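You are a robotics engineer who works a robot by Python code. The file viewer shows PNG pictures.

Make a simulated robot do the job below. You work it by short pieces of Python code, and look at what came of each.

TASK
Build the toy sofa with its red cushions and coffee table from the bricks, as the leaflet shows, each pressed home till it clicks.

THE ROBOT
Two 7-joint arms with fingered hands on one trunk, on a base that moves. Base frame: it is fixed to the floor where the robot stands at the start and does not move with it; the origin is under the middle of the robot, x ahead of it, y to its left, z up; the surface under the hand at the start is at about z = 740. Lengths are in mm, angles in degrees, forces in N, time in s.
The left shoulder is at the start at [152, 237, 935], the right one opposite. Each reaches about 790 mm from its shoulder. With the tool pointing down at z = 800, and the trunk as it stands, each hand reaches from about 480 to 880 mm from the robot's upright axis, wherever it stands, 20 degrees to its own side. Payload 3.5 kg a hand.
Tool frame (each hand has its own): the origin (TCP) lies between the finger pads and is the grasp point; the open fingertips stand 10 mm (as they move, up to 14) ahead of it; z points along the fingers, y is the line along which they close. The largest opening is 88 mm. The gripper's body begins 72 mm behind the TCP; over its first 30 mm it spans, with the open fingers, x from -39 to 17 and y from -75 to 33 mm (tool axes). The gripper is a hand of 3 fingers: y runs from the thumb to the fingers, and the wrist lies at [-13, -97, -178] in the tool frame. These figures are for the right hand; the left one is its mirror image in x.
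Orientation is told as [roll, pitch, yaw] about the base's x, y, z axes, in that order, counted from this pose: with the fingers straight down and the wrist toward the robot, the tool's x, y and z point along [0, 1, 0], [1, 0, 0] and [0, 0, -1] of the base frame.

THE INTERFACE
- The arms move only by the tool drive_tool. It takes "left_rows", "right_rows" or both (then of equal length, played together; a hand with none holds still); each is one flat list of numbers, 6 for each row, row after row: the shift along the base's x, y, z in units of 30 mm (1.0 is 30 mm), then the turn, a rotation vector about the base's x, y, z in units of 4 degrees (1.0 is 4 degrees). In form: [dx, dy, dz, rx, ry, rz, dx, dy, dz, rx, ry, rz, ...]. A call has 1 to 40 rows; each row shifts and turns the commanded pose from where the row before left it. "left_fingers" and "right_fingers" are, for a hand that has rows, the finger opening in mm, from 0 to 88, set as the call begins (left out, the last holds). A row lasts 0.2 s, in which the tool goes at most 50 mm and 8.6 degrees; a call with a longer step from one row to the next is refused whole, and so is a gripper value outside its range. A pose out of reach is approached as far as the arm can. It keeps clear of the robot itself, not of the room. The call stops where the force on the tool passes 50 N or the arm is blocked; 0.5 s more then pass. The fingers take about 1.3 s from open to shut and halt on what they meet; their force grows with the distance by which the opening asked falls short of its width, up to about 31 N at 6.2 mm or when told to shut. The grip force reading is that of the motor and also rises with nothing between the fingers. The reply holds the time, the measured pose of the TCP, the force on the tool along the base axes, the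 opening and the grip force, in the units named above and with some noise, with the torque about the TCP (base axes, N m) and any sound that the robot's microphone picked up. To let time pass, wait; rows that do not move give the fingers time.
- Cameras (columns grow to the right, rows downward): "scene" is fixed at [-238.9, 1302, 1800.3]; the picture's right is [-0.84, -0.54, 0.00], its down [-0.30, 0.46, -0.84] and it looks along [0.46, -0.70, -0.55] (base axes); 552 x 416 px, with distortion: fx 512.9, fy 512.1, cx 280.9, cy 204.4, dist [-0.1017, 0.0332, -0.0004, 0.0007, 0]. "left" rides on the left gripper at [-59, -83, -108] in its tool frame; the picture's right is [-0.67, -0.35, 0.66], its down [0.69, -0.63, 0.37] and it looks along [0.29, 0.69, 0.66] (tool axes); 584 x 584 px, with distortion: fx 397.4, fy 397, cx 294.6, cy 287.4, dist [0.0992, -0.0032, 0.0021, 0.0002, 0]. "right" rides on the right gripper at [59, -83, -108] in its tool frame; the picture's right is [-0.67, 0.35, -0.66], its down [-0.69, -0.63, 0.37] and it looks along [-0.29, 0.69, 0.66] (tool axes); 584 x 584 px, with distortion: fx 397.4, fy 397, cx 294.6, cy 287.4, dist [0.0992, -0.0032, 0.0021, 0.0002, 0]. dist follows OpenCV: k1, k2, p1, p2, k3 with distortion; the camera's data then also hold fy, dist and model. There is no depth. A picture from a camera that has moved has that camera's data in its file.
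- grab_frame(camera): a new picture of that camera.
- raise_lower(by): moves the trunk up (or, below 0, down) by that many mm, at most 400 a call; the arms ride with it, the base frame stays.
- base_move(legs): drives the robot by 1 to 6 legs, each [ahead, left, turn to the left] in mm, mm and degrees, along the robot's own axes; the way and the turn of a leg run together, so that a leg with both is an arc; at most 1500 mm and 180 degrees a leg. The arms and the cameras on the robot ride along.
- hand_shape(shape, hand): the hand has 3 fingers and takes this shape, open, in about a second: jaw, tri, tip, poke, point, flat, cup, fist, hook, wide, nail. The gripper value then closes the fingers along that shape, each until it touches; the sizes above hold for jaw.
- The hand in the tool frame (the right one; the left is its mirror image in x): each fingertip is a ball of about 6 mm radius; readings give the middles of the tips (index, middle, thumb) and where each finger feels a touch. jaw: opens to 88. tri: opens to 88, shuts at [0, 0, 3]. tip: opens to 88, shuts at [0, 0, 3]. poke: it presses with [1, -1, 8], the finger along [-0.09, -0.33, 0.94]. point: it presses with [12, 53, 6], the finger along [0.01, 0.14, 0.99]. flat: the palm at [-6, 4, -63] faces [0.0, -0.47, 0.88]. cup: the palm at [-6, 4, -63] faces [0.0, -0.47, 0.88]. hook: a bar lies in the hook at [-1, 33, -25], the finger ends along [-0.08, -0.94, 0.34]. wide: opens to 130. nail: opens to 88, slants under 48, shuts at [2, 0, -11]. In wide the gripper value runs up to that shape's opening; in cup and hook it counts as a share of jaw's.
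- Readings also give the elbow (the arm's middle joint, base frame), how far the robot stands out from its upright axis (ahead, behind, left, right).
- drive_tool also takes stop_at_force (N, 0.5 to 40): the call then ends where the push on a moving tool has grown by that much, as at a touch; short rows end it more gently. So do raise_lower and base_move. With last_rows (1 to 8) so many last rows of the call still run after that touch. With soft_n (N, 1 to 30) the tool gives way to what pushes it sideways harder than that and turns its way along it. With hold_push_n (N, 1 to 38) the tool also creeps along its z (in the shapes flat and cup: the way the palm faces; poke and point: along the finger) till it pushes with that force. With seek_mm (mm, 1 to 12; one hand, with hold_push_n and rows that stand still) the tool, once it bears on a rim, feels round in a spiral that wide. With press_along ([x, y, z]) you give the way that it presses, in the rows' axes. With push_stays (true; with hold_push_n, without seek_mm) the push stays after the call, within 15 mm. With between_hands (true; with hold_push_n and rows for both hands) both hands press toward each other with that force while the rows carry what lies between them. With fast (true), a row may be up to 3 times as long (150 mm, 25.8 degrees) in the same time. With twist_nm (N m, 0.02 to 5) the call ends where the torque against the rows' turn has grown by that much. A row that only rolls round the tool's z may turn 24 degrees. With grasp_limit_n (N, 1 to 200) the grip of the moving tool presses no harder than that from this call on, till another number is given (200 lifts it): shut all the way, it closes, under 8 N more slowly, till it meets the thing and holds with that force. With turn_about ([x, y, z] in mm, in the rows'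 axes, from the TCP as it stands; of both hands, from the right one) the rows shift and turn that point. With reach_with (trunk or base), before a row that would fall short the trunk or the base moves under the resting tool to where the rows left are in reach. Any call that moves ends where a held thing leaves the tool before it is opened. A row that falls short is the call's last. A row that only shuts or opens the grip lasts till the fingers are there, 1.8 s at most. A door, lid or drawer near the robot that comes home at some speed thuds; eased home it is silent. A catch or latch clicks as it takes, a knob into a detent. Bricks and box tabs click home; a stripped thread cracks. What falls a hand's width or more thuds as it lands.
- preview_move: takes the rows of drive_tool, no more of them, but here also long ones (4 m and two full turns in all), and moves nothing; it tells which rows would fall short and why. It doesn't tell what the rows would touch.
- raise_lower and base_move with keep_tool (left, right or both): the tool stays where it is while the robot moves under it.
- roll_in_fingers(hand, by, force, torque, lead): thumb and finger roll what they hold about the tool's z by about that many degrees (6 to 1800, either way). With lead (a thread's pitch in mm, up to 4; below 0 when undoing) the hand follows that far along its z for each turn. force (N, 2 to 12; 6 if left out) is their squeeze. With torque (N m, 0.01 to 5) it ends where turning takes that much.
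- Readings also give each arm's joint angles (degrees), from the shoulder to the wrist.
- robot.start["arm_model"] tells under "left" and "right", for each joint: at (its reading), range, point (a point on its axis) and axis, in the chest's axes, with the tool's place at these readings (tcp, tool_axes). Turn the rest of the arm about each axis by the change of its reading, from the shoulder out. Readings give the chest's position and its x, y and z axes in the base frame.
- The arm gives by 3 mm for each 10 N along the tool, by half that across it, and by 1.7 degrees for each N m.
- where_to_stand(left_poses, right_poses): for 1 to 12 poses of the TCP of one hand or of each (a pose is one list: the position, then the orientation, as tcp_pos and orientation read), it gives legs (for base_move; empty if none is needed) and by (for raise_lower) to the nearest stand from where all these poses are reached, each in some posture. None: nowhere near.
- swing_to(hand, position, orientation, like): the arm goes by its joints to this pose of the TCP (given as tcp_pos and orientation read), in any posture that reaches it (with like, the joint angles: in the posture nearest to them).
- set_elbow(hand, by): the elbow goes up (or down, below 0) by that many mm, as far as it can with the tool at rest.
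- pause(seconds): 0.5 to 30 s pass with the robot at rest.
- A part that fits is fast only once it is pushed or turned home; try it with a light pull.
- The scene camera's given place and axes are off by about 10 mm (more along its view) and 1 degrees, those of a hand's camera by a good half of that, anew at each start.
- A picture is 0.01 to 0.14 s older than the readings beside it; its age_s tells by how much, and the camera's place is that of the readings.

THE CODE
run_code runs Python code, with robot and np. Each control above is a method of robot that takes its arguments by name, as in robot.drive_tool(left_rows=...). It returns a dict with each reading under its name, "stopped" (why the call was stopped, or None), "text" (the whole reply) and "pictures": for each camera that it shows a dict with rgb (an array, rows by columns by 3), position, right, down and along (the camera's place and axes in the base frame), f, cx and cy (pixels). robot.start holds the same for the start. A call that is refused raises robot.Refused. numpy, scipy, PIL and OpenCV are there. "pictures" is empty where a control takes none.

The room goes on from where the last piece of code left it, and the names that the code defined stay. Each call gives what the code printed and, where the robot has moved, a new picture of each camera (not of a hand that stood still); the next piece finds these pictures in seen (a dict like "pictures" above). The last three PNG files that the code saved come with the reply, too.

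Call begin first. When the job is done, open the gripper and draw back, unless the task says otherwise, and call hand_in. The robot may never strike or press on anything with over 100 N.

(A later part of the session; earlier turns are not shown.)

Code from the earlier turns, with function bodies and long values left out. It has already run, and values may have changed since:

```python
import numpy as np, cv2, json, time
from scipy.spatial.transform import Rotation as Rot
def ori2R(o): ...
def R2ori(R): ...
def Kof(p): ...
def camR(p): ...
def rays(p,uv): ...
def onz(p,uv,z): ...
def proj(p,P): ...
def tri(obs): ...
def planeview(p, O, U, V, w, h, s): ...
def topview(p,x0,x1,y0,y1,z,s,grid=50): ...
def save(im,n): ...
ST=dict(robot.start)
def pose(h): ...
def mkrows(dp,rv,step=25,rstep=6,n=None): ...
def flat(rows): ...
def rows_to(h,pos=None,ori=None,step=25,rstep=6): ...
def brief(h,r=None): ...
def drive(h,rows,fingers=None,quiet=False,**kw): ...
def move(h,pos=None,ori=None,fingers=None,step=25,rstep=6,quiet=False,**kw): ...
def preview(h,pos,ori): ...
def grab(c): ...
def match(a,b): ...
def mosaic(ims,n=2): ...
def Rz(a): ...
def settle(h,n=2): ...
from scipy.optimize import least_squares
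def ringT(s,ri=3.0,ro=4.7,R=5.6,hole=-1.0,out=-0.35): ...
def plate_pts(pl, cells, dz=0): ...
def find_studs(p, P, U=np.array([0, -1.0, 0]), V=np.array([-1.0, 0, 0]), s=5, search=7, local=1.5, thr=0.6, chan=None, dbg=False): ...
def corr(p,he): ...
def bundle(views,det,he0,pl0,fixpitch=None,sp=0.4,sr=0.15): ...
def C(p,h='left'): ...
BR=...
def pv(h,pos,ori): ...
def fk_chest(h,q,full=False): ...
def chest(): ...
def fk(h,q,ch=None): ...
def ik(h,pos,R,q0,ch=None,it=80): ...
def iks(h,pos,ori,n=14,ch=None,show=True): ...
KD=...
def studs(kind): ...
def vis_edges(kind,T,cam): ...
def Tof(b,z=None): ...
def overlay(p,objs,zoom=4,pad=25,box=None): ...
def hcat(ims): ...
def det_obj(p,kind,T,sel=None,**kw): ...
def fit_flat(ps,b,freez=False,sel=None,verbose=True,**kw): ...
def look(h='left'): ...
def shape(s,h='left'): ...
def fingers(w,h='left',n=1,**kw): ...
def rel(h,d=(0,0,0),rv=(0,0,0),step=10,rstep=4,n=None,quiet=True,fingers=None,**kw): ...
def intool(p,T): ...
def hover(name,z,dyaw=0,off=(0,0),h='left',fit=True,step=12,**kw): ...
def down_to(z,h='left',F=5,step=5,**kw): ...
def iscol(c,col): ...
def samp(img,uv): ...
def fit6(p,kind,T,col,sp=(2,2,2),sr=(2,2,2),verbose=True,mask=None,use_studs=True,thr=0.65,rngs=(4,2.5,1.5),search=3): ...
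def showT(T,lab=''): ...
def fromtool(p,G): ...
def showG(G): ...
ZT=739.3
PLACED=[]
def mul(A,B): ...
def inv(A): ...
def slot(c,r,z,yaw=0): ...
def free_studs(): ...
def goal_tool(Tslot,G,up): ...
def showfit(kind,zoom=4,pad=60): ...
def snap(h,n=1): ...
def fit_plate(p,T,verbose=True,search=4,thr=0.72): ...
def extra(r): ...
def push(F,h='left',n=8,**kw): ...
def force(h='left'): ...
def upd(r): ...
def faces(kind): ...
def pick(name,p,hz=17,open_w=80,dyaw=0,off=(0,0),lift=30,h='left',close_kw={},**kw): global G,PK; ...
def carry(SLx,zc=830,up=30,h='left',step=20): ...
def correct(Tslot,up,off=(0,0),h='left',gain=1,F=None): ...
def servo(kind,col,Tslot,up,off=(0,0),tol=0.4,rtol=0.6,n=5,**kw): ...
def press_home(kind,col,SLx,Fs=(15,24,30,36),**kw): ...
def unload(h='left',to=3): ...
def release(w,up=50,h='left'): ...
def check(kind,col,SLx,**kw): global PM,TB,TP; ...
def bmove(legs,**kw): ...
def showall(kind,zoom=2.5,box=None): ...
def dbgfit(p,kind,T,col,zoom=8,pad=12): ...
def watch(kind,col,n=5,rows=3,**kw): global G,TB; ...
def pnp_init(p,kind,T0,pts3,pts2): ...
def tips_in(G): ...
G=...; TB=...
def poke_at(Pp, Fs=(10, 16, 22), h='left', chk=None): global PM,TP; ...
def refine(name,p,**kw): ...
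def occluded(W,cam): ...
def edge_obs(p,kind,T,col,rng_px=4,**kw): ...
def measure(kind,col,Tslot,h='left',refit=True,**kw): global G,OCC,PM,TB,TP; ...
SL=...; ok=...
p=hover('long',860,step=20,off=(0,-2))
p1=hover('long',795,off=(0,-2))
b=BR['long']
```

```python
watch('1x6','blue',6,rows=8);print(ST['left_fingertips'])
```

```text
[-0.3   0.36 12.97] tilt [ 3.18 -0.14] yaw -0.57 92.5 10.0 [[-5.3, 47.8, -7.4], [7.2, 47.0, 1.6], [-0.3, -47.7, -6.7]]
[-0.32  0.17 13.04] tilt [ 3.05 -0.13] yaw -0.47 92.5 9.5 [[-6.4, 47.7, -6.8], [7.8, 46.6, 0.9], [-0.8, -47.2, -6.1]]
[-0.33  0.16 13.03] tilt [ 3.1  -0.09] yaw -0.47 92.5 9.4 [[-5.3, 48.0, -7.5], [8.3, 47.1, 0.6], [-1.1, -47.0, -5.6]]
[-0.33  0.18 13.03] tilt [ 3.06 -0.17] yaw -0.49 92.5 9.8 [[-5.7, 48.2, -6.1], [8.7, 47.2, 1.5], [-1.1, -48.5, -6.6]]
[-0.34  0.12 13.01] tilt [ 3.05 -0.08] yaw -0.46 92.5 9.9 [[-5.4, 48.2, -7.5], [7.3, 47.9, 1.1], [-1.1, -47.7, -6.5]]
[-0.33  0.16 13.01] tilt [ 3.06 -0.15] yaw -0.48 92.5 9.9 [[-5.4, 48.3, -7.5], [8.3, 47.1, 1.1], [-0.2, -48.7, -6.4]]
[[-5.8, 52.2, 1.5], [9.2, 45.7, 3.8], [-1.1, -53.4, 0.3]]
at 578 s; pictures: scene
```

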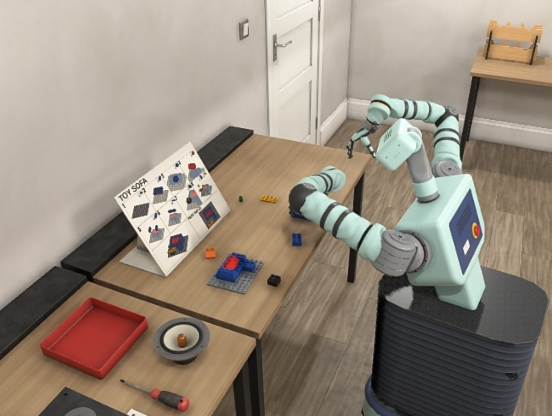

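```python
SL=slot(4.5,1,19.2,-90)
Tt=goal_tool(SL,G,40);print(Tt[1],R2ori(Tt[0]));pv('left',Tt[1],R2ori(Tt[0]))
p0=pose('left')[0]
move('left',[p0[0],p0[1],825],None,step=8,quiet=True)
watch('1x6','blue',1)
move('left',[Tt[1][0],Tt[1][1],825],Tt[0],step=12,rstep=3)
move('left',Tt[1],Tt[0],step=6);settle('left');print(ST['left_joint angles'])
E=measure('1x6','blue',SL);print(tips_in(G))
save(showall('1x6',zoom=2,box=[0,0,584,584]),'a.png')
```

```text
[584.8  327.94 817.91] [  3.06   0.15 -78.24]
left [584.8  327.94 817.91] [  3.06   0.15 -78.24] every row is in reach
[-0.39  0.21 13.02] tilt [ 3.01 -0.15] yaw -0.59 92.5 10.0 [[-5.6, 48.0, -6.1], [7.2, 47.0, 1.2], [-1.0, -47.8, -6.3]]
left t 588.6 pos [586.9, 328.9, 825.1] ori [3.2, 0.1, -78.2] F [0.6, 0.6, -0.4] w 93.2 gf 10.1 stop: None
left t 589.4 pos [584.7, 327.8, 819.1] ori [3.2, 0.1, -78.2] F [0.8, 0.2, -0.1] w 93.2 gf 9.9 stop: None
[94.7, 74.0, -58.1, 64.9, 149.9, -93.9, -39.1]
 plate n 33 (out 4) rms 0.21 pos [545.7  319.84 739.26] rpy [ 0.06 -0.15 11.44]
 fit6 studs 3 rms 0.95 edges 204 med 0.08 dx [-0.1   0.45 -0.52 -1.21  0.99 -0.45]
 ERR in slot frame [ 0.33 -0.04 39.44] rot [-1.15  0.87 -0.68] | tcp [584.26 327.12 817.93] G [-0.21 -0.08 13.54]
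[[ 52.39  -4.63  12.84]
 [ 45.46   9.5   11.09]
 [-50.91  -1.17  13.6 ]]
at 590 s; pictures: scene, left, a.png
```

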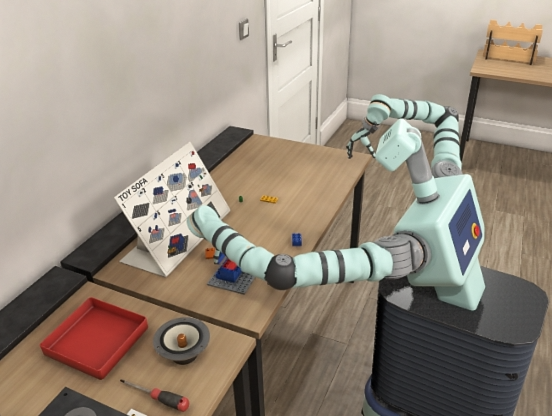

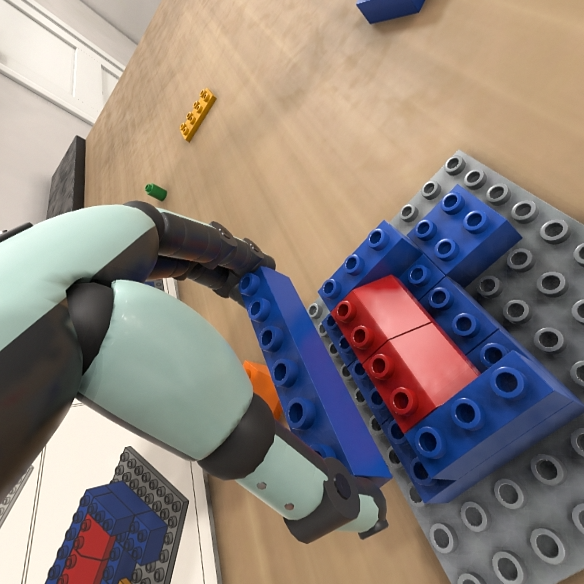

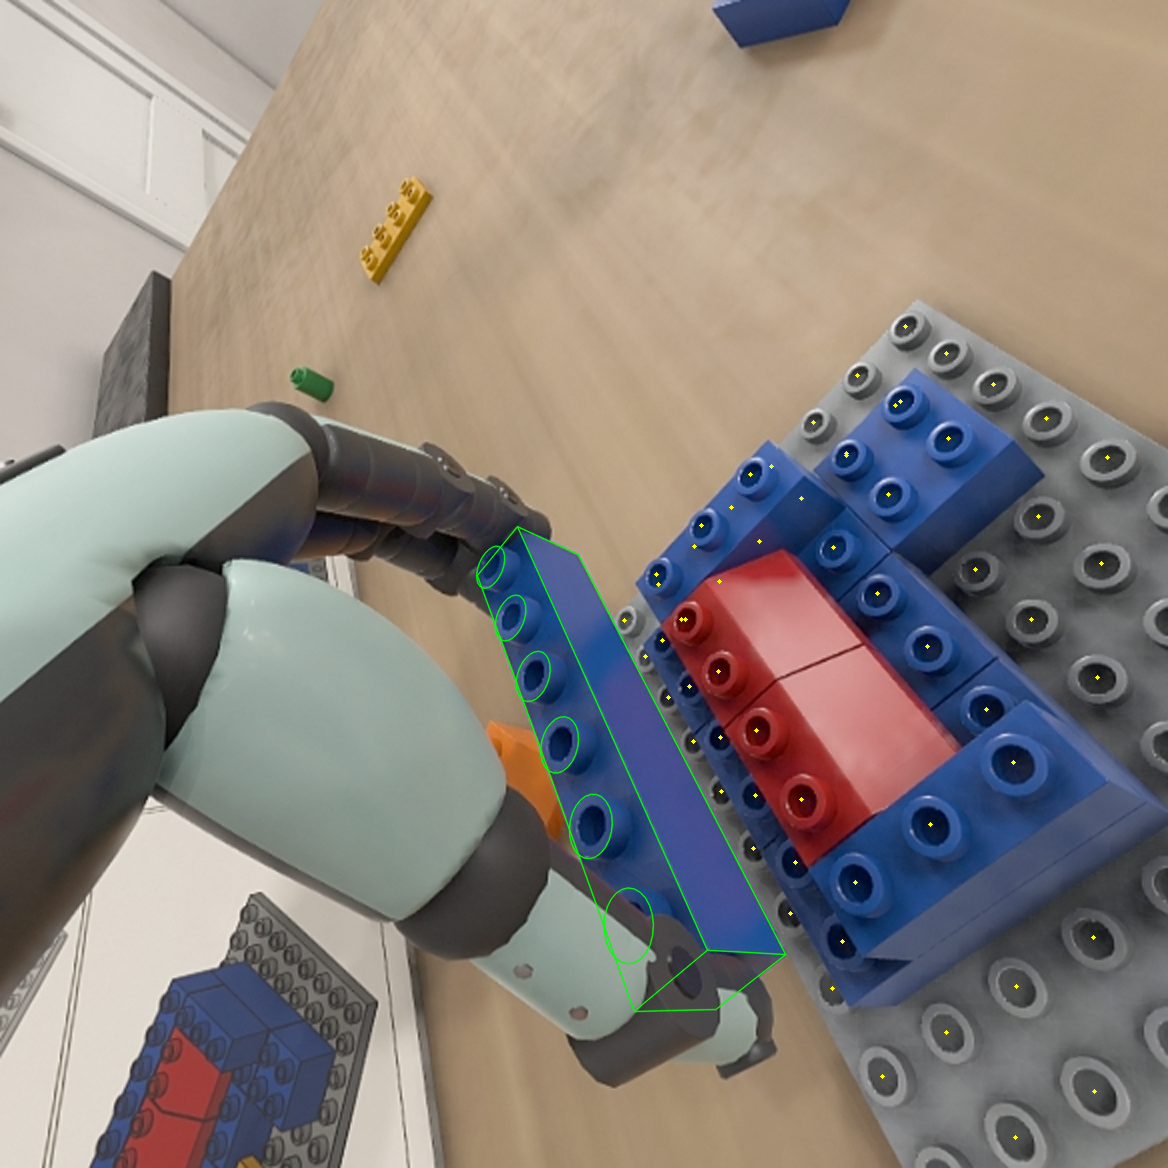

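```python
E=servo('1x6','blue',SL,28,(0,2.5),tol=0.8,rtol=1.2,n=1)
save(dbgfit(PM,'1x6',TB,'blue',zoom=5,pad=20),'a.png')
```

```text
plate n 30 (out 0) rms 0.22 pos [545.54 319.85 739.79] rpy [ 0.05 -0.17 11.43]
 fit6 studs 3 rms 0.84 edges 198 med 0.11 dx [ 0.07 -0.83  0.42 -1.46 -0.38  0.57]
 ERR in slot frame [ 0.2   0.79 28.46] rot [-1.82 -0.45  0.32] | tcp [585.74 327.99 807.06] G [-1.3   0.05 13.04]
[0.75 0.78 0.7  0.64] [[ 0.9  -0.81]
 [ 0.76 -0.71]
 [ 0.9  -0.93]
 [ 1.04 -1.06]]
at 591 s; pictures: scene, left, a.png
```

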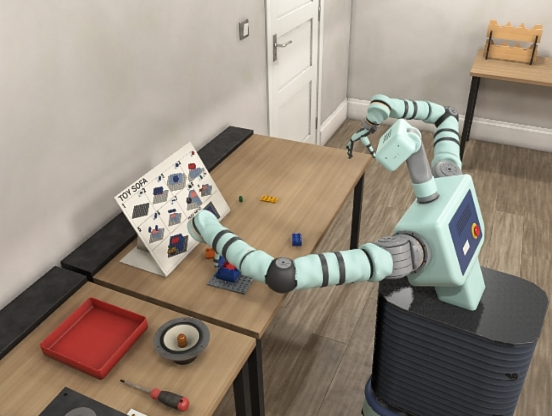

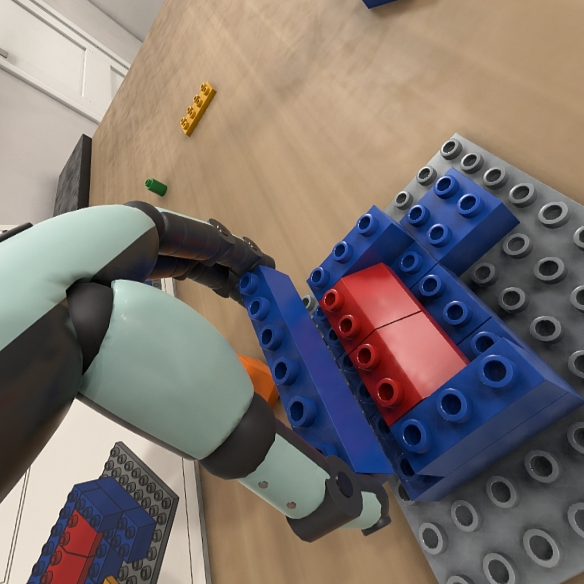

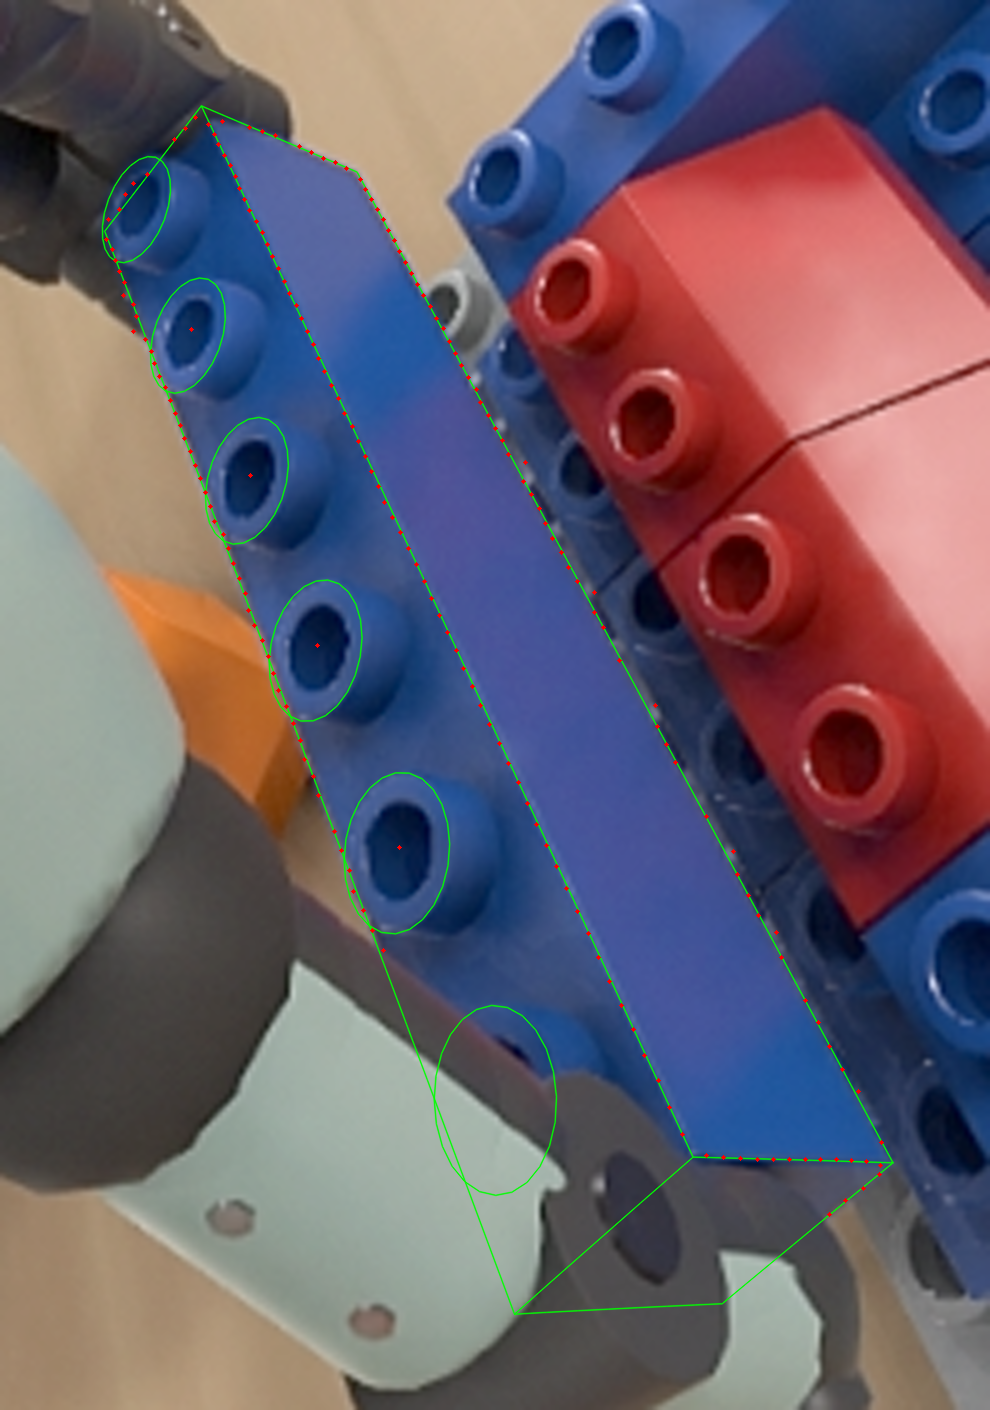

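```python
ESIG=1.5
def fit6(p,kind,T,col,sp=(2,2,2),sr=(2,2,2),verbose=True,mask=None,use_studs=True,thr=0.65,rngs=(4,2.5,1.5),search=3):
    T0=T;x=np.zeros(6);c0=np.array([0,0,KD[kind][2]*0.6])
    def TT(x):
        R=T0[0]@Rot.from_rotvec(x[3:],degrees=True).as_matrix();return (R,T0[1]+T0[0]@(c0+x[:3])-R@c0)
    for it,rp in enumerate(rngs):
        Sx,px,ss=det_obj(p,kind,TT(x),search=search if it==0 else 1,local=1.2,thr=thr) if use_studs else (np.zeros((0,3)),np.zeros((0,2)),0)
        E=edge_obs(p,kind,TT(x),col,rp,mask=mask) if kind!='round' and (it>0 or len(Sx)<2) else np.zeros((0,8))
        def res(x):
            T=TT(x)
            r1=(proj(p,Sx@T[0].T+T[1])-px).ravel()/0.5 if len(Sx) else []
            r2=((proj(p,E[:,:3]@T[0].T+T[1])-E[:,3:5])*E[:,5:7]).sum(1)*E[:,7]/0.6 if len(E) else []
            return np.r_[r1,r2,x[:3]/sp,x[3:]/sr]
        wt=np.r_[np.ones(2*len(Sx))*6,np.ones(len(E))*(0.6/ESIG)**2*2,np.ones(6)]
        def loss(z):
            r=np.array([np.log1p(z),1/(1+z),-1/(1+z)**2]);r[:,-6:]=np.array([z[-6:],np.ones(6),np.zeros(6)]);return r*wt
        f=least_squares(res,x,loss=loss);x=f.x
    T=TT(x)
    if verbose:
        e=f.fun[2*len(Sx):-6];print(' fit6 studs',len(Sx),'rms %.2f'%(np.sqrt(np.mean(f.fun[:2*len(Sx)]**2))*0.5 if len(Sx) else 0),'edges',len(E),'med %.2f'%(np.median(np.abs(e))*0.6 if len(e) else 0),'dx',x)
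    return T
E=measure('1x6','blue',SL);E=measure('1x6','blue',SL)
E=servo('1x6','blue',SL,24,(0,2.5),tol=0.8,rtol=1.2,n=2)
E=servo('1x6','blue',SL,10,(0,1.8),tol=0.8,n=1,sp=(1,1,0.5),sr=(0.7,0.7,1))
print(ST.get('left_touch'),force())
save(dbgfit(PM,'1x6',TB,'blue',zoom=4,pad=30),'a.png')
```

```text
plate n 30 (out 0) rms 0.22 pos [545.54 319.85 739.79] rpy [ 0.05 -0.17 11.43]
 fit6 studs 3 rms 0.18 edges 179 med 0.24 dx [ 0.   -0.15  0.06  1.27 -0.15 -0.04]
 ERR in slot frame [ 0.24  0.9  28.52] rot [-0.55 -0.6   0.29] | tcp [585.74 327.99 807.06] G [-1.19  0.09 12.99]
 plate n 30 (out 0) rms 0.22 pos [545.54 319.85 739.79] rpy [ 0.05 -0.17 11.43]
 fit6 studs 3 rms 0.17 edges 185 med 0.22 dx [ 0.02  0.01 -0.01  0.05 -0.02 -0.03]
 ERR in slot frame [ 0.26  0.92 28.51] rot [-0.49 -0.62  0.25] | tcp [585.74 327.99 807.06] G [-1.17  0.11 13.  ]
 plate n 30 (out 0) rms 0.23 pos [544.83 321.97 739.94] rpy [ 0.11 -0.2  11.47]
 fit6 studs 4 rms 0.24 edges 182 med 0.37 dx [-0.3  -0.14  0.13  0.    0.16  0.09]
 ERR in slot frame [-0.81  2.61 23.6 ] rot [ 0.35 -0.04  0.28] | tcp [586.49 331.03 802.21] G [-1.29 -0.22 12.86]
 plate n 30 (out 0) rms 0.24 pos [546.5  322.26 739.17] rpy [ 0.1  -0.19 11.41]
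 fit6 studs 4 rms 0.22 edges 176 med 0.20 dx [-0.18  0.34 -1.07  0.86 -0.65 -0.49]
 ERR in slot frame [-0.33  2.44 22.94] rot [ 0.96 -0.23 -0.23] | tcp [587.69 330.53 801.84] G [-0.86 -0.28 13.96]
 plate n 25 (out 0) rms 0.23 pos [546.69 320.58 739.99] rpy [ 0.15 -0.12 11.41]
 fit6 studs 4 rms 0.12 edges 131 med 0.12 dx [ 0.13  0.12 -0.13  0.43 -0.04 -0.03]
 ERR in slot frame [ 0.01  2.24 10.29] rot [ 0.26 -0.28 -0.28] | tcp [587.9  328.62 790.08] G [-0.67 -0.14 14.1 ]
[[-6.2, 46.6, -5.9], [6.7, 47.0, 0.5], [-0.8, -47.8, -5.2]] [ 0.2   0.07 -0.24]
[0.75 0.79 0.75 0.66] [[ 0.   -0.07]
 [-0.03  0.05]
 [ 0.02  0.07]
 [ 0.3  -0.14]]
at 596 s; pictures: scene, left, a.png
```

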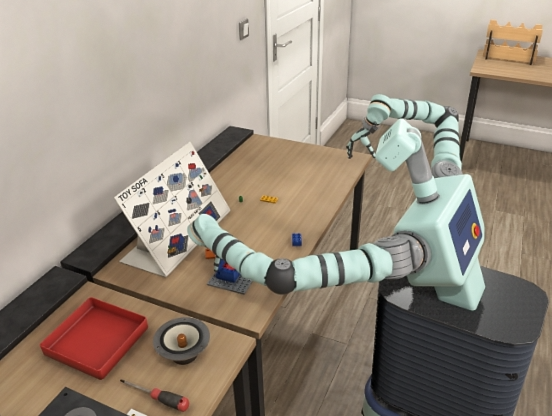

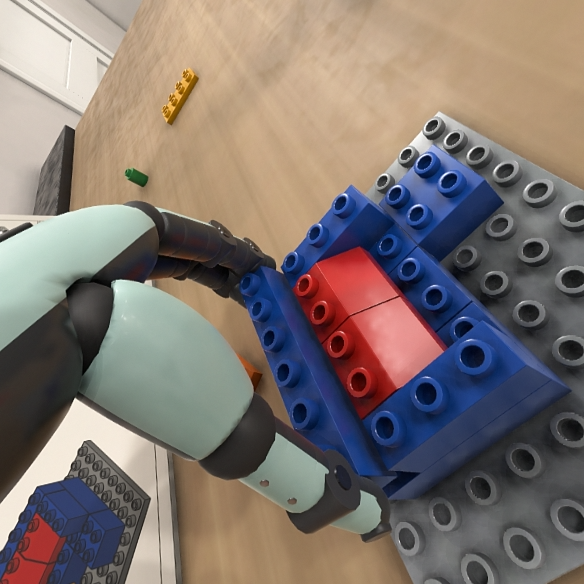

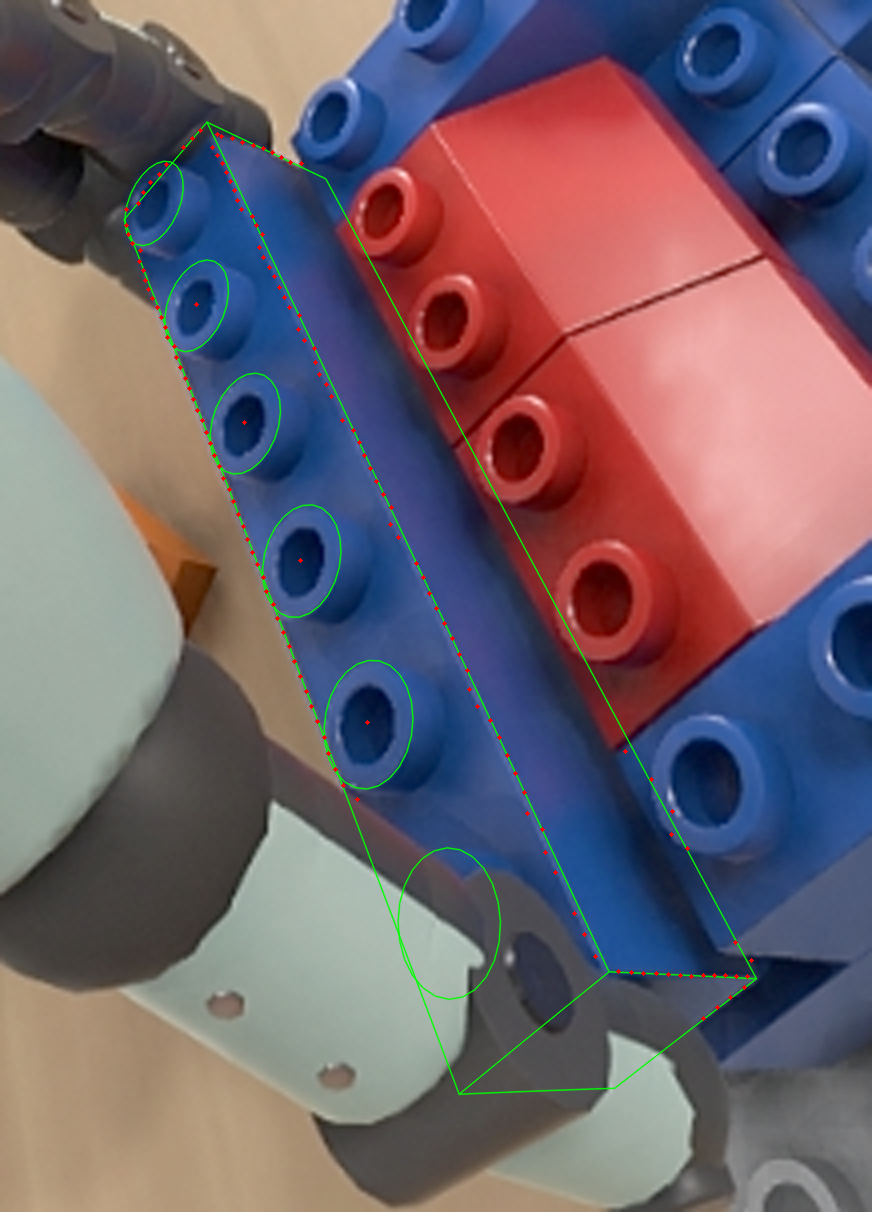

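```python
KW=dict(sp=(1,1,0.7),sr=(0.7,0.7,1))
E=servo('1x6','blue',SL,6,(0,0.2),tol=0.4,rtol=0.6,n=4,**KW)
r=rel('left',(0,0,-6),step=1,stop_at_force=3,quiet=False)
E=measure('1x6','blue',SL,**KW);print(ST.get('left_touch'))
save(dbgfit(PM,'1x6',TB,'blue',zoom=4,pad=30),'a.png')
```

```text
plate n 25 (out 2) rms 0.24 pos [546.67 320.98 739.12] rpy [ 0.2  -0.21 11.43]
 fit6 studs 4 rms 0.08 edges 131 med 0.12 dx [-0.    0.06 -0.02  0.27 -0.01 -0.11]
 ERR in slot frame [0.18 0.46 5.6 ] rot [ 0.32 -0.04 -0.08] | tcp [586.06 328.4  784.61] G [-0.56 -0.14 14.13]
left t 598.6 pos [584.7, 327.7, 782.5] ori [3.3, 0.2, -77.6] F [-0.2, 0.3, 1.1] w 90.9 gf 9.1 stop: stopped in row 6 (left hand): the force on the tool changed by as much as was asked; the commanded pose now lies on the row's line, as far along as the tool got
 plate n 27 (out 1) rms 0.25 pos [545.67 319.38 740.25] rpy [ 0.09 -0.18 11.43]
 fit6 studs 4 rms 0.07 edges 135 med 0.10 dx [ 0.12  0.13  0.05  0.01 -0.05 -0.07]
 ERR in slot frame [0.12 0.43 3.24] rot [ 0.34 -0.07 -0.12] | tcp [584.88 327.05 783.31] G [-0.42 -0.   14.09]
[[-6.4, 46.5, -7.1], [6.4, 47.4, 0.5], [-0.8, -48.1, -5.5]]
[0.76 0.77 0.74 0.67] [[ 0.02 -0.06]
 [-0.04 -0.03]
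 [-0.03  0.04]
 [ 0.18 -0.05]]
at 599 s; pictures: scene, left, a.png
```

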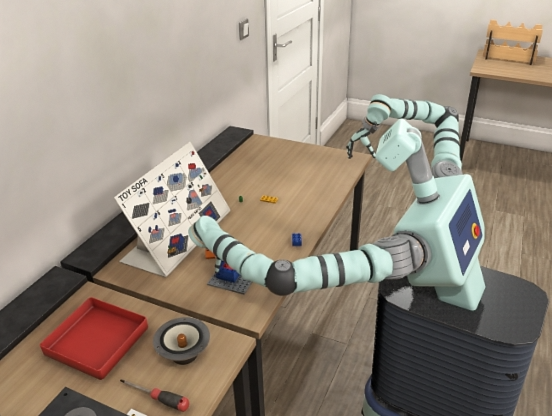

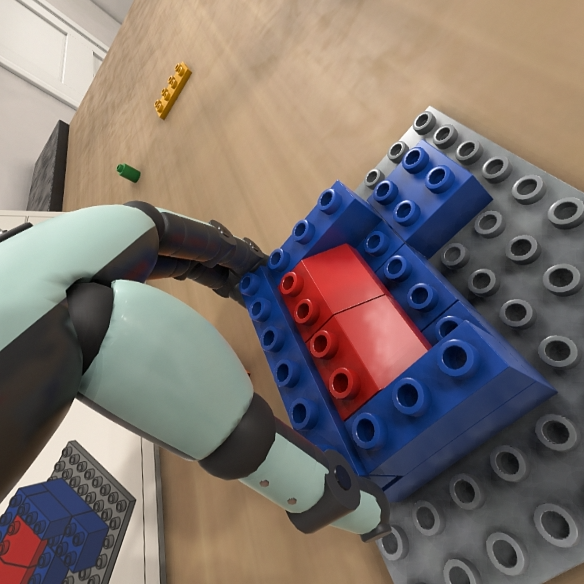

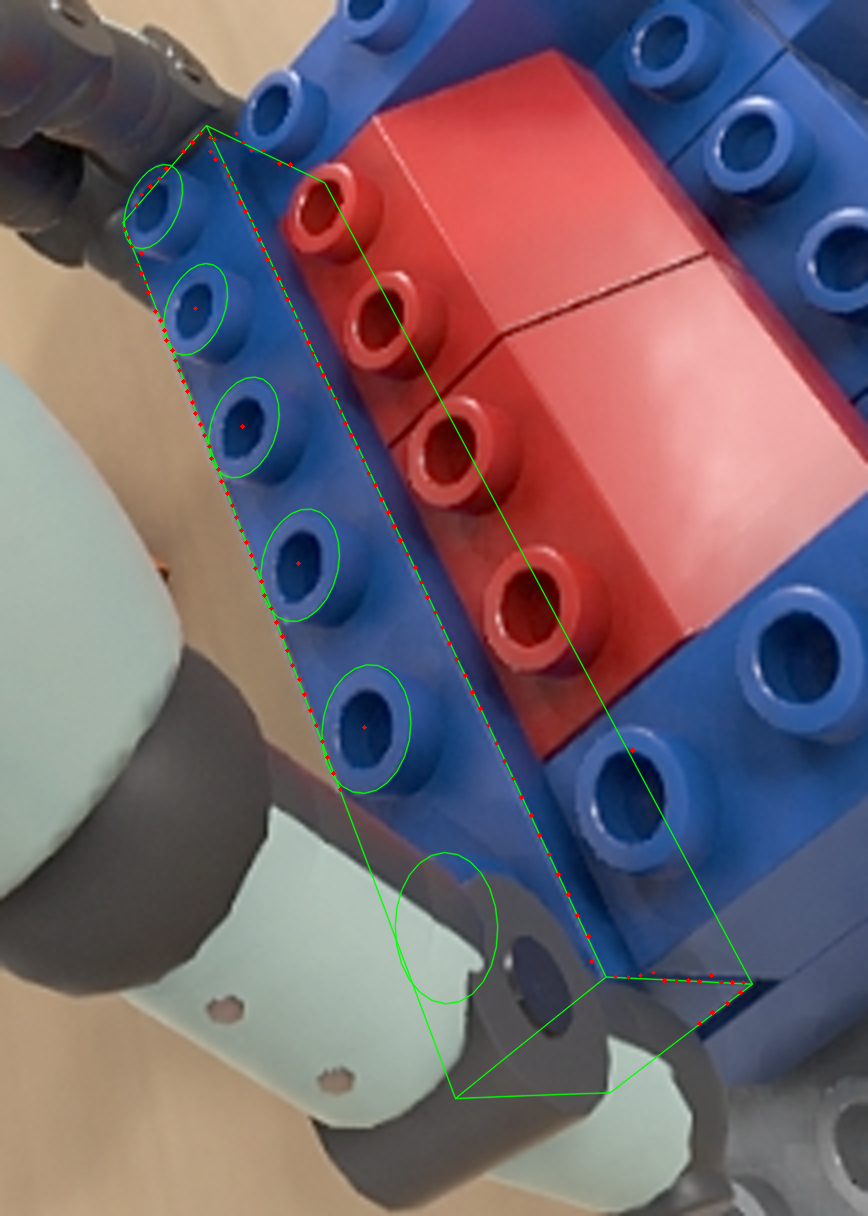

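```python
ok=False
for F,gl in ((8,12),(15,16),(21,18),(26,20)):
    r=push(F,press_along=[0,0,-1],grasp_limit_n=gl);E=measure('1x6','blue',SL,sp=(1,1,2),sr=(1.5,1.5,1))
    if 'click' in str(r.get('heard','')): ok=True;break
    if np.abs(E[1][:2]).max()>1.3: break
save(dbgfit(PM,'1x6',TB,'blue',zoom=4,pad=30),'a.png')
```

```text
left t 600.4 pos [583.9, 327.5, 781.3] ori [3.4, 0.1, -77.6] F [-0.7, 1.4, 7.8] w 90.9 gf 12.3 stop: None
    [] [[-4.3, 46.7, -6.6], [7.6, 47.0, 4.2], [-2.1, -47.7, -6.2]] [-0.03, 0.02, -0.05]
 plate n 25 (out 5) rms 0.17 pos [546.3  320.64 738.73] rpy [ 0.02 -0.09 11.39]
 fit6 studs 4 rms 0.11 edges 128 med 0.15 dx [-0.23  0.43  0.93  1.93  0.27  0.04]
 ERR in slot frame [-0.1   0.37  3.29] rot [ 2.37  0.19 -0.07] | tcp [584.7  328.1  780.83] G [ 0.44 -0.28 13.2 ]
left t 602.1 pos [585.2, 327.1, 778.3] ori [3.4, 0.1, -77.5] F [-1.1, 0.3, 14.8] w 92.1 gf 16.0 stop: None
    [] [[-6.3, 47.4, -8.0], [7.0, 46.4, 9.2], [0.6, -49.6, -5.8]] [0.02, 0.05, -0.04]
 plate n 27 (out 0) rms 0.27 pos [546.41 320.57 739.53] rpy [ 0.17 -0.07 11.42]
 fit6 studs 4 rms 0.09 edges 125 med 0.15 dx [-0.43 -0.07  0.85  0.14 -0.08 -0.14]
 ERR in slot frame [0.11 0.5  2.68] rot [ 2.55  0.04 -0.18] | tcp [585.17 327.4  780.15] G [ 0.42 -0.69 12.34]
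*** HEARD click at 604.0
left t 604.0 pos [584.6, 327.1, 776.1] ori [3.5, 0.1, -77.4] F [-2.7, 2.8, 21.2] w 91.9 gf 18.0 stop: None heard=click
    ['heard: click'] [[-5.4, 47.2, -8.8], [7.1, 47.8, 8.1], [0.3, -48.2, -7.9]] [-0.05, 0.02, 0.0]
 plate n 23 (out 4) rms 0.22 pos [545.44 319.55 738.94] rpy [ 0.04 -0.06 11.3 ]
 fit6 studs 4 rms 0.05 edges 73 med 0.20 dx [ 0.41  0.13  1.43 -0.64  0.38  0.17]
 ERR in slot frame [-0.65  0.09  0.71] rot [2.09 0.39 0.18] | tcp [583.62 327.4  776.16] G [ 0.43 -0.36 10.91]
[0.78 0.76 0.74 0.67] [[-0.06  0.02]
 [-0.03  0.  ]
 [-0.   -0.05]
 [ 0.1   0.05]]
at 604 s; pictures: scene, left, a.png
```

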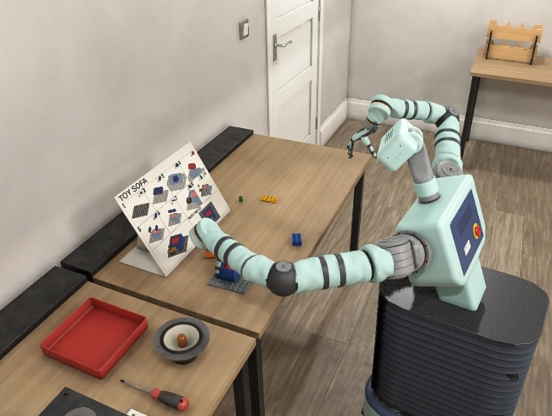

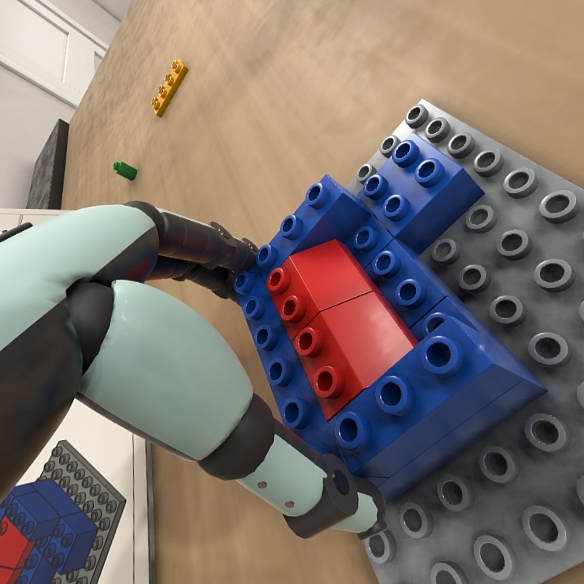

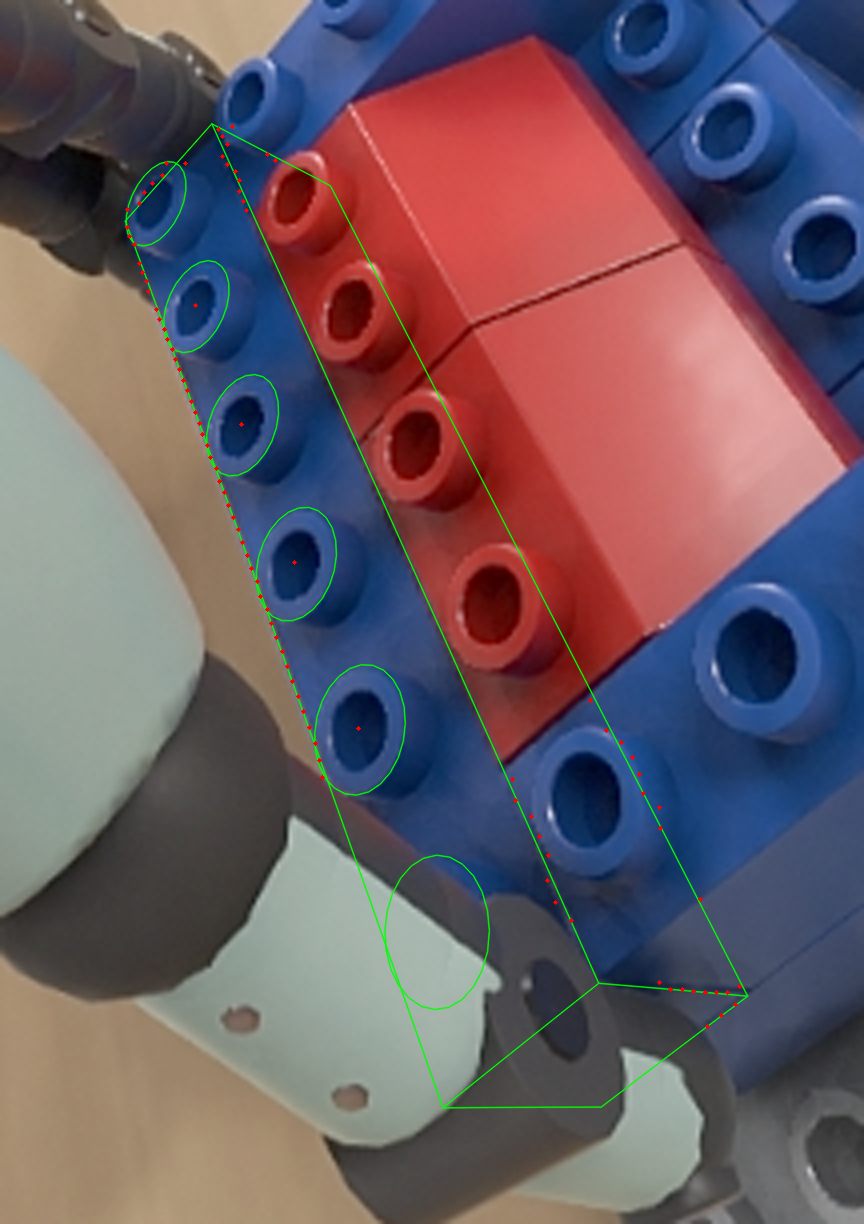

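```python
release(114,up=60);check('1x6','blue',SL);PLACED.append(('1x6',SL))
save(dbgfit(PM,'1x6',TB,'blue',zoom=4,pad=50),'a.png')
move('left',[540,320,860],[0,0,-80],step=15,quiet=True)
shape('tri');fingers(58,grasp_limit_n=15)
BR['black'].update(yaw=-85)
p=hover('black',850,step=15)
p1=hover('black',795)
refine('black',p1)
b=BR['black'];save(hcat([overlay(q,[(b['kind'],Tof(b))],zoom=4) for q in (p,p1)]),'b.png')
```

```text
unloaded [0.27 0.73 4.03]
left t 612.5 pos [584.8, 329.8, 779.8] ori [3.1, 1.1, -77.4] F [-0.8, 0.5, 0.4] w 114.9 gf 0.0 stop: None
left t 615.2 pos [586.1, 328.4, 837.8] ori [3.4, 0.5, -77.5] F [-0.4, 0.4, -0.7] w 115.0 gf 0.1 stop: None
 plate n 32 (out 1) rms 0.16 pos [545.19 319.07 739.83] rpy [ 0.17 -0.05 10.63]
 fit6 studs 6 rms 0.05 edges 139 med 0.09 dx [ 0.24  0.3  -0.32  1.09 -0.26 -0.14]
 SEAT [ 0.29  0.51 -0.32] [ 1.09 -0.26 -0.14]
[0.92 0.9  0.9  0.88 0.88 0.69] [[ 0.05 -0.03]
 [-0.01 -0.09]
 [-0.08  0.04]
 [ 0.03 -0.02]
 [-0.01  0.03]
 [ 0.07 -0.02]]
2x2 x 418.00 y 293.00 yaw -85.00 z 739.30 n [0] rms nan
  tcp [416.92 292.46 849.5 ] [-0.2, 0.1, -84.9] brick-tcp [1.08 0.54] q [84.0, 100.6, -51.4, 109.3, 157.5, -82.5, -33.1]
2x2 x 418.00 y 293.00 yaw -85.00 z 739.30 n [0] rms nan
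  tcp [417.63 292.67 796.8 ] [0.1, -0.4, -85.1] brick-tcp [0.37 0.33] q [76.9, 99.7, -52.9, 110.9, 152.2, -73.5, -40.7]
 fit6 studs 0 rms 0.00 edges 62 med 0.11 dx [-0.58 -1.02  1.14  0.01 -0.    1.46]
 pos [416.93 293.49 740.44] rpy [  0.01  -0.   -83.54]
at 624 s; pictures: scene, left, a.png, b.png
```

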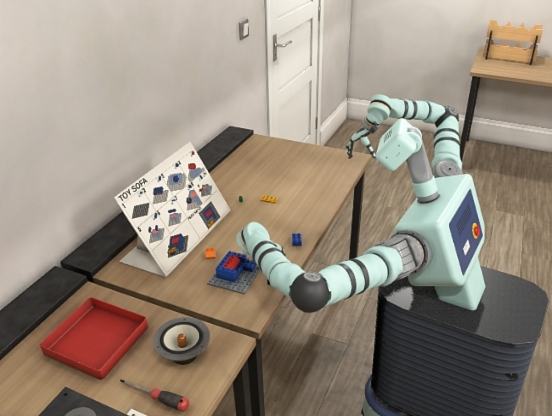

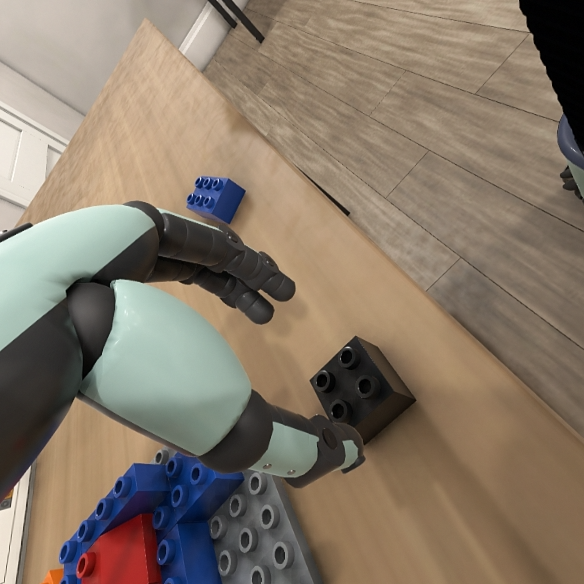

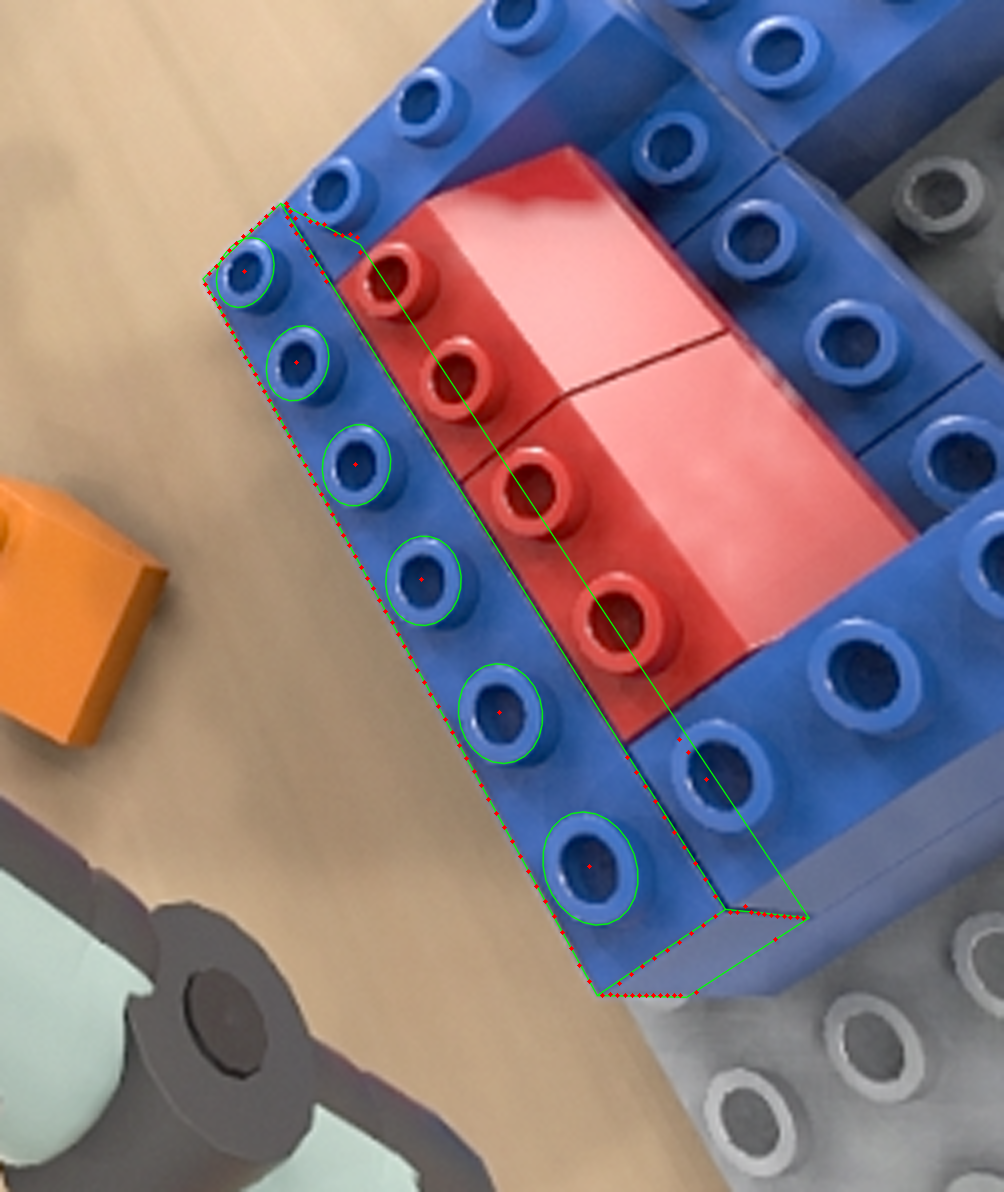

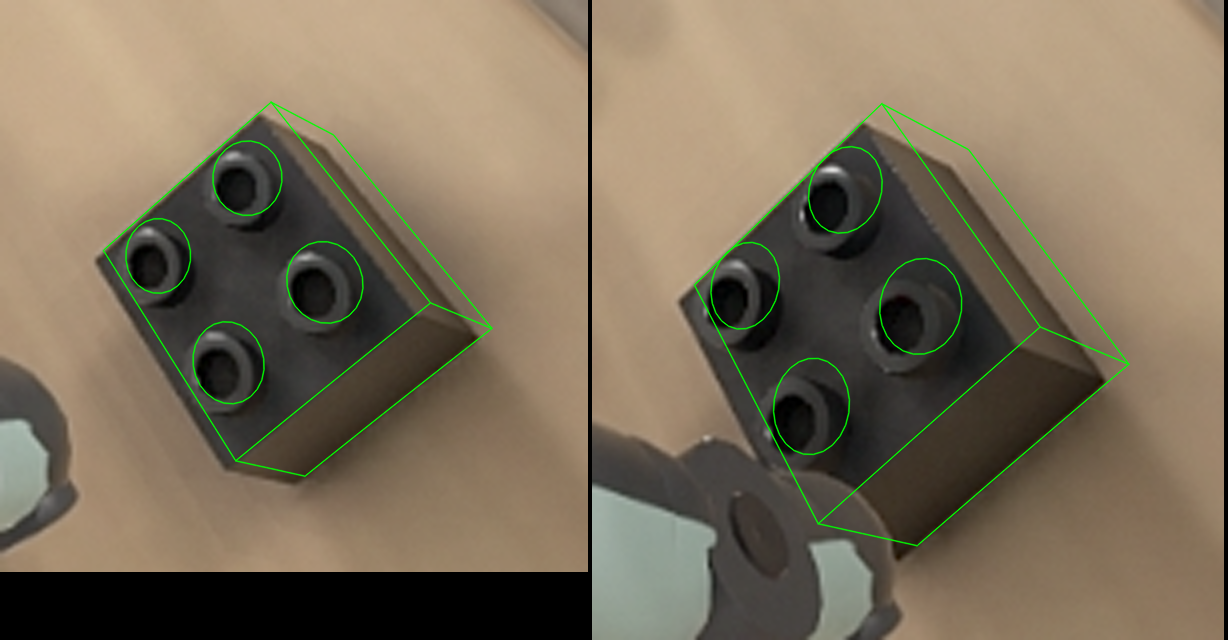

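```python
def darkpic(p):
    q=dict(p);g=np.minimum(p['rgb'].astype(np.float32).mean(2),55)*4;q['rgb']=np.repeat(g[...,None],3,2).astype(np.uint8)+1;return q
b=BR['black'];b.update(x=419,y=293,z=ZT,yaw=-84)
for pp in (p,p1):
    for q in (pp,darkpic(pp)):
        Sx,px,ss=det_obj(q,'2x2',Tof(b),search=3,local=1.5,thr=0.3);print(ss,(px-proj(pp,Sx@Tof(b)[0].T+Tof(b)[1])).ravel())
print(p1['rgb'][350:362,336:356].mean(2).astype(int))
```

```text
[] []
[] []
[] []
[] []
[[135 136 146 131  45  46  52  50  40  29  15  16   9  27  40  41  39  32  28  29]
 [136 140 120  56  40  51  46  18  12   2   0   1   0   4  23  37  36  32  28  25]
 [143 120  55  35  45  50  34   3   1   2   3   3   2   2   2  28  34  33  30  25]
 [118  50  33  42  46  56  18   1   3   4   3   4   5   4   5  12  33  31  31  26]
 [ 43  29  38  42  48  84   4   2   4   3   4   6   5   7   5   5  34  30  31  25]
 [ 29  37  47  44  61  47   1   3   3   3   5   6   6   7   6   5  32  32  32  27]
 [ 35  35  47  42  53   8   2   3   4   4   6   8   6   7   7   3  34  32  32  25]
 [ 33  35  46  41  74   0   2   3   4   4   5   7   7   7   6   5  35  32  34  23]
 [ 34  33  45  41 138   7   2   2   3   5   5   6   7   7   7   9  34  32  34  21]
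 [ 34  33  46  41 128  14   1   3   4   4   6   7   7   7   7  31  34  34  31  19]
 [ 34  33  46  42  66  25   2   4   3   4   5   6   7   5  15  33  32  33  23  17]
 [ 35  35  46  44  47  48   7   2   3   3   5   6   5  10  30  32  33  28  15  14]]
at 624 s; pictures: none, as the robot has not moved
```

```python
_det_obj=det_obj
DARK=False
def darkpic(p):
    q=dict(p);g=np.minimum(p['rgb'].astype(np.float32).mean(2),50)*3.5+40;q['rgb']=np.repeat(g[...,None],3,2).astype(np.uint8);return q
def det_obj(p,kind,T,sel=None,**kw):
    if DARK and kind=='2x2': p=darkpic(p)
    else:
        p=dict(p);p['rgb']=(p['rgb'].astype(np.float32)*0.9+20).astype(np.uint8)
    return _det_obj(p,kind,T,sel,**kw)
DARK=True
for pp in (p,p1):
    Sx,px,ss=det_obj(pp,'2x2',Tof(b),search=3,local=1.5,thr=0.3);print(ss)
BR['black']=fit_flat([p1],b);T=refine('black',p1)
save(dbgfit(p1,'2x2',T,'black'),'a.png')
```

```text
[0.91 0.89 0.87 0.86]
[0.84 0.76 0.81 0.81]
2x2 x 420.44 y 293.13 yaw -83.50 z 739.30 n [4] rms 0.16
 fit6 studs 4 rms 0.06 edges 129 med 0.11 dx [-0.71 -0.46  1.12  0.08  0.07  0.1 ]
 pos [419.91 293.8  740.42] rpy [  0.08   0.07 -83.4 ]
[0.84 0.75 0.8  0.81] [[ 0.03 -0.02]
 [-0.01 -0.  ]
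 [ 0.1  -0.07]
 [-0.1  -0.04]]
at 624 s; pictures: a.png
```

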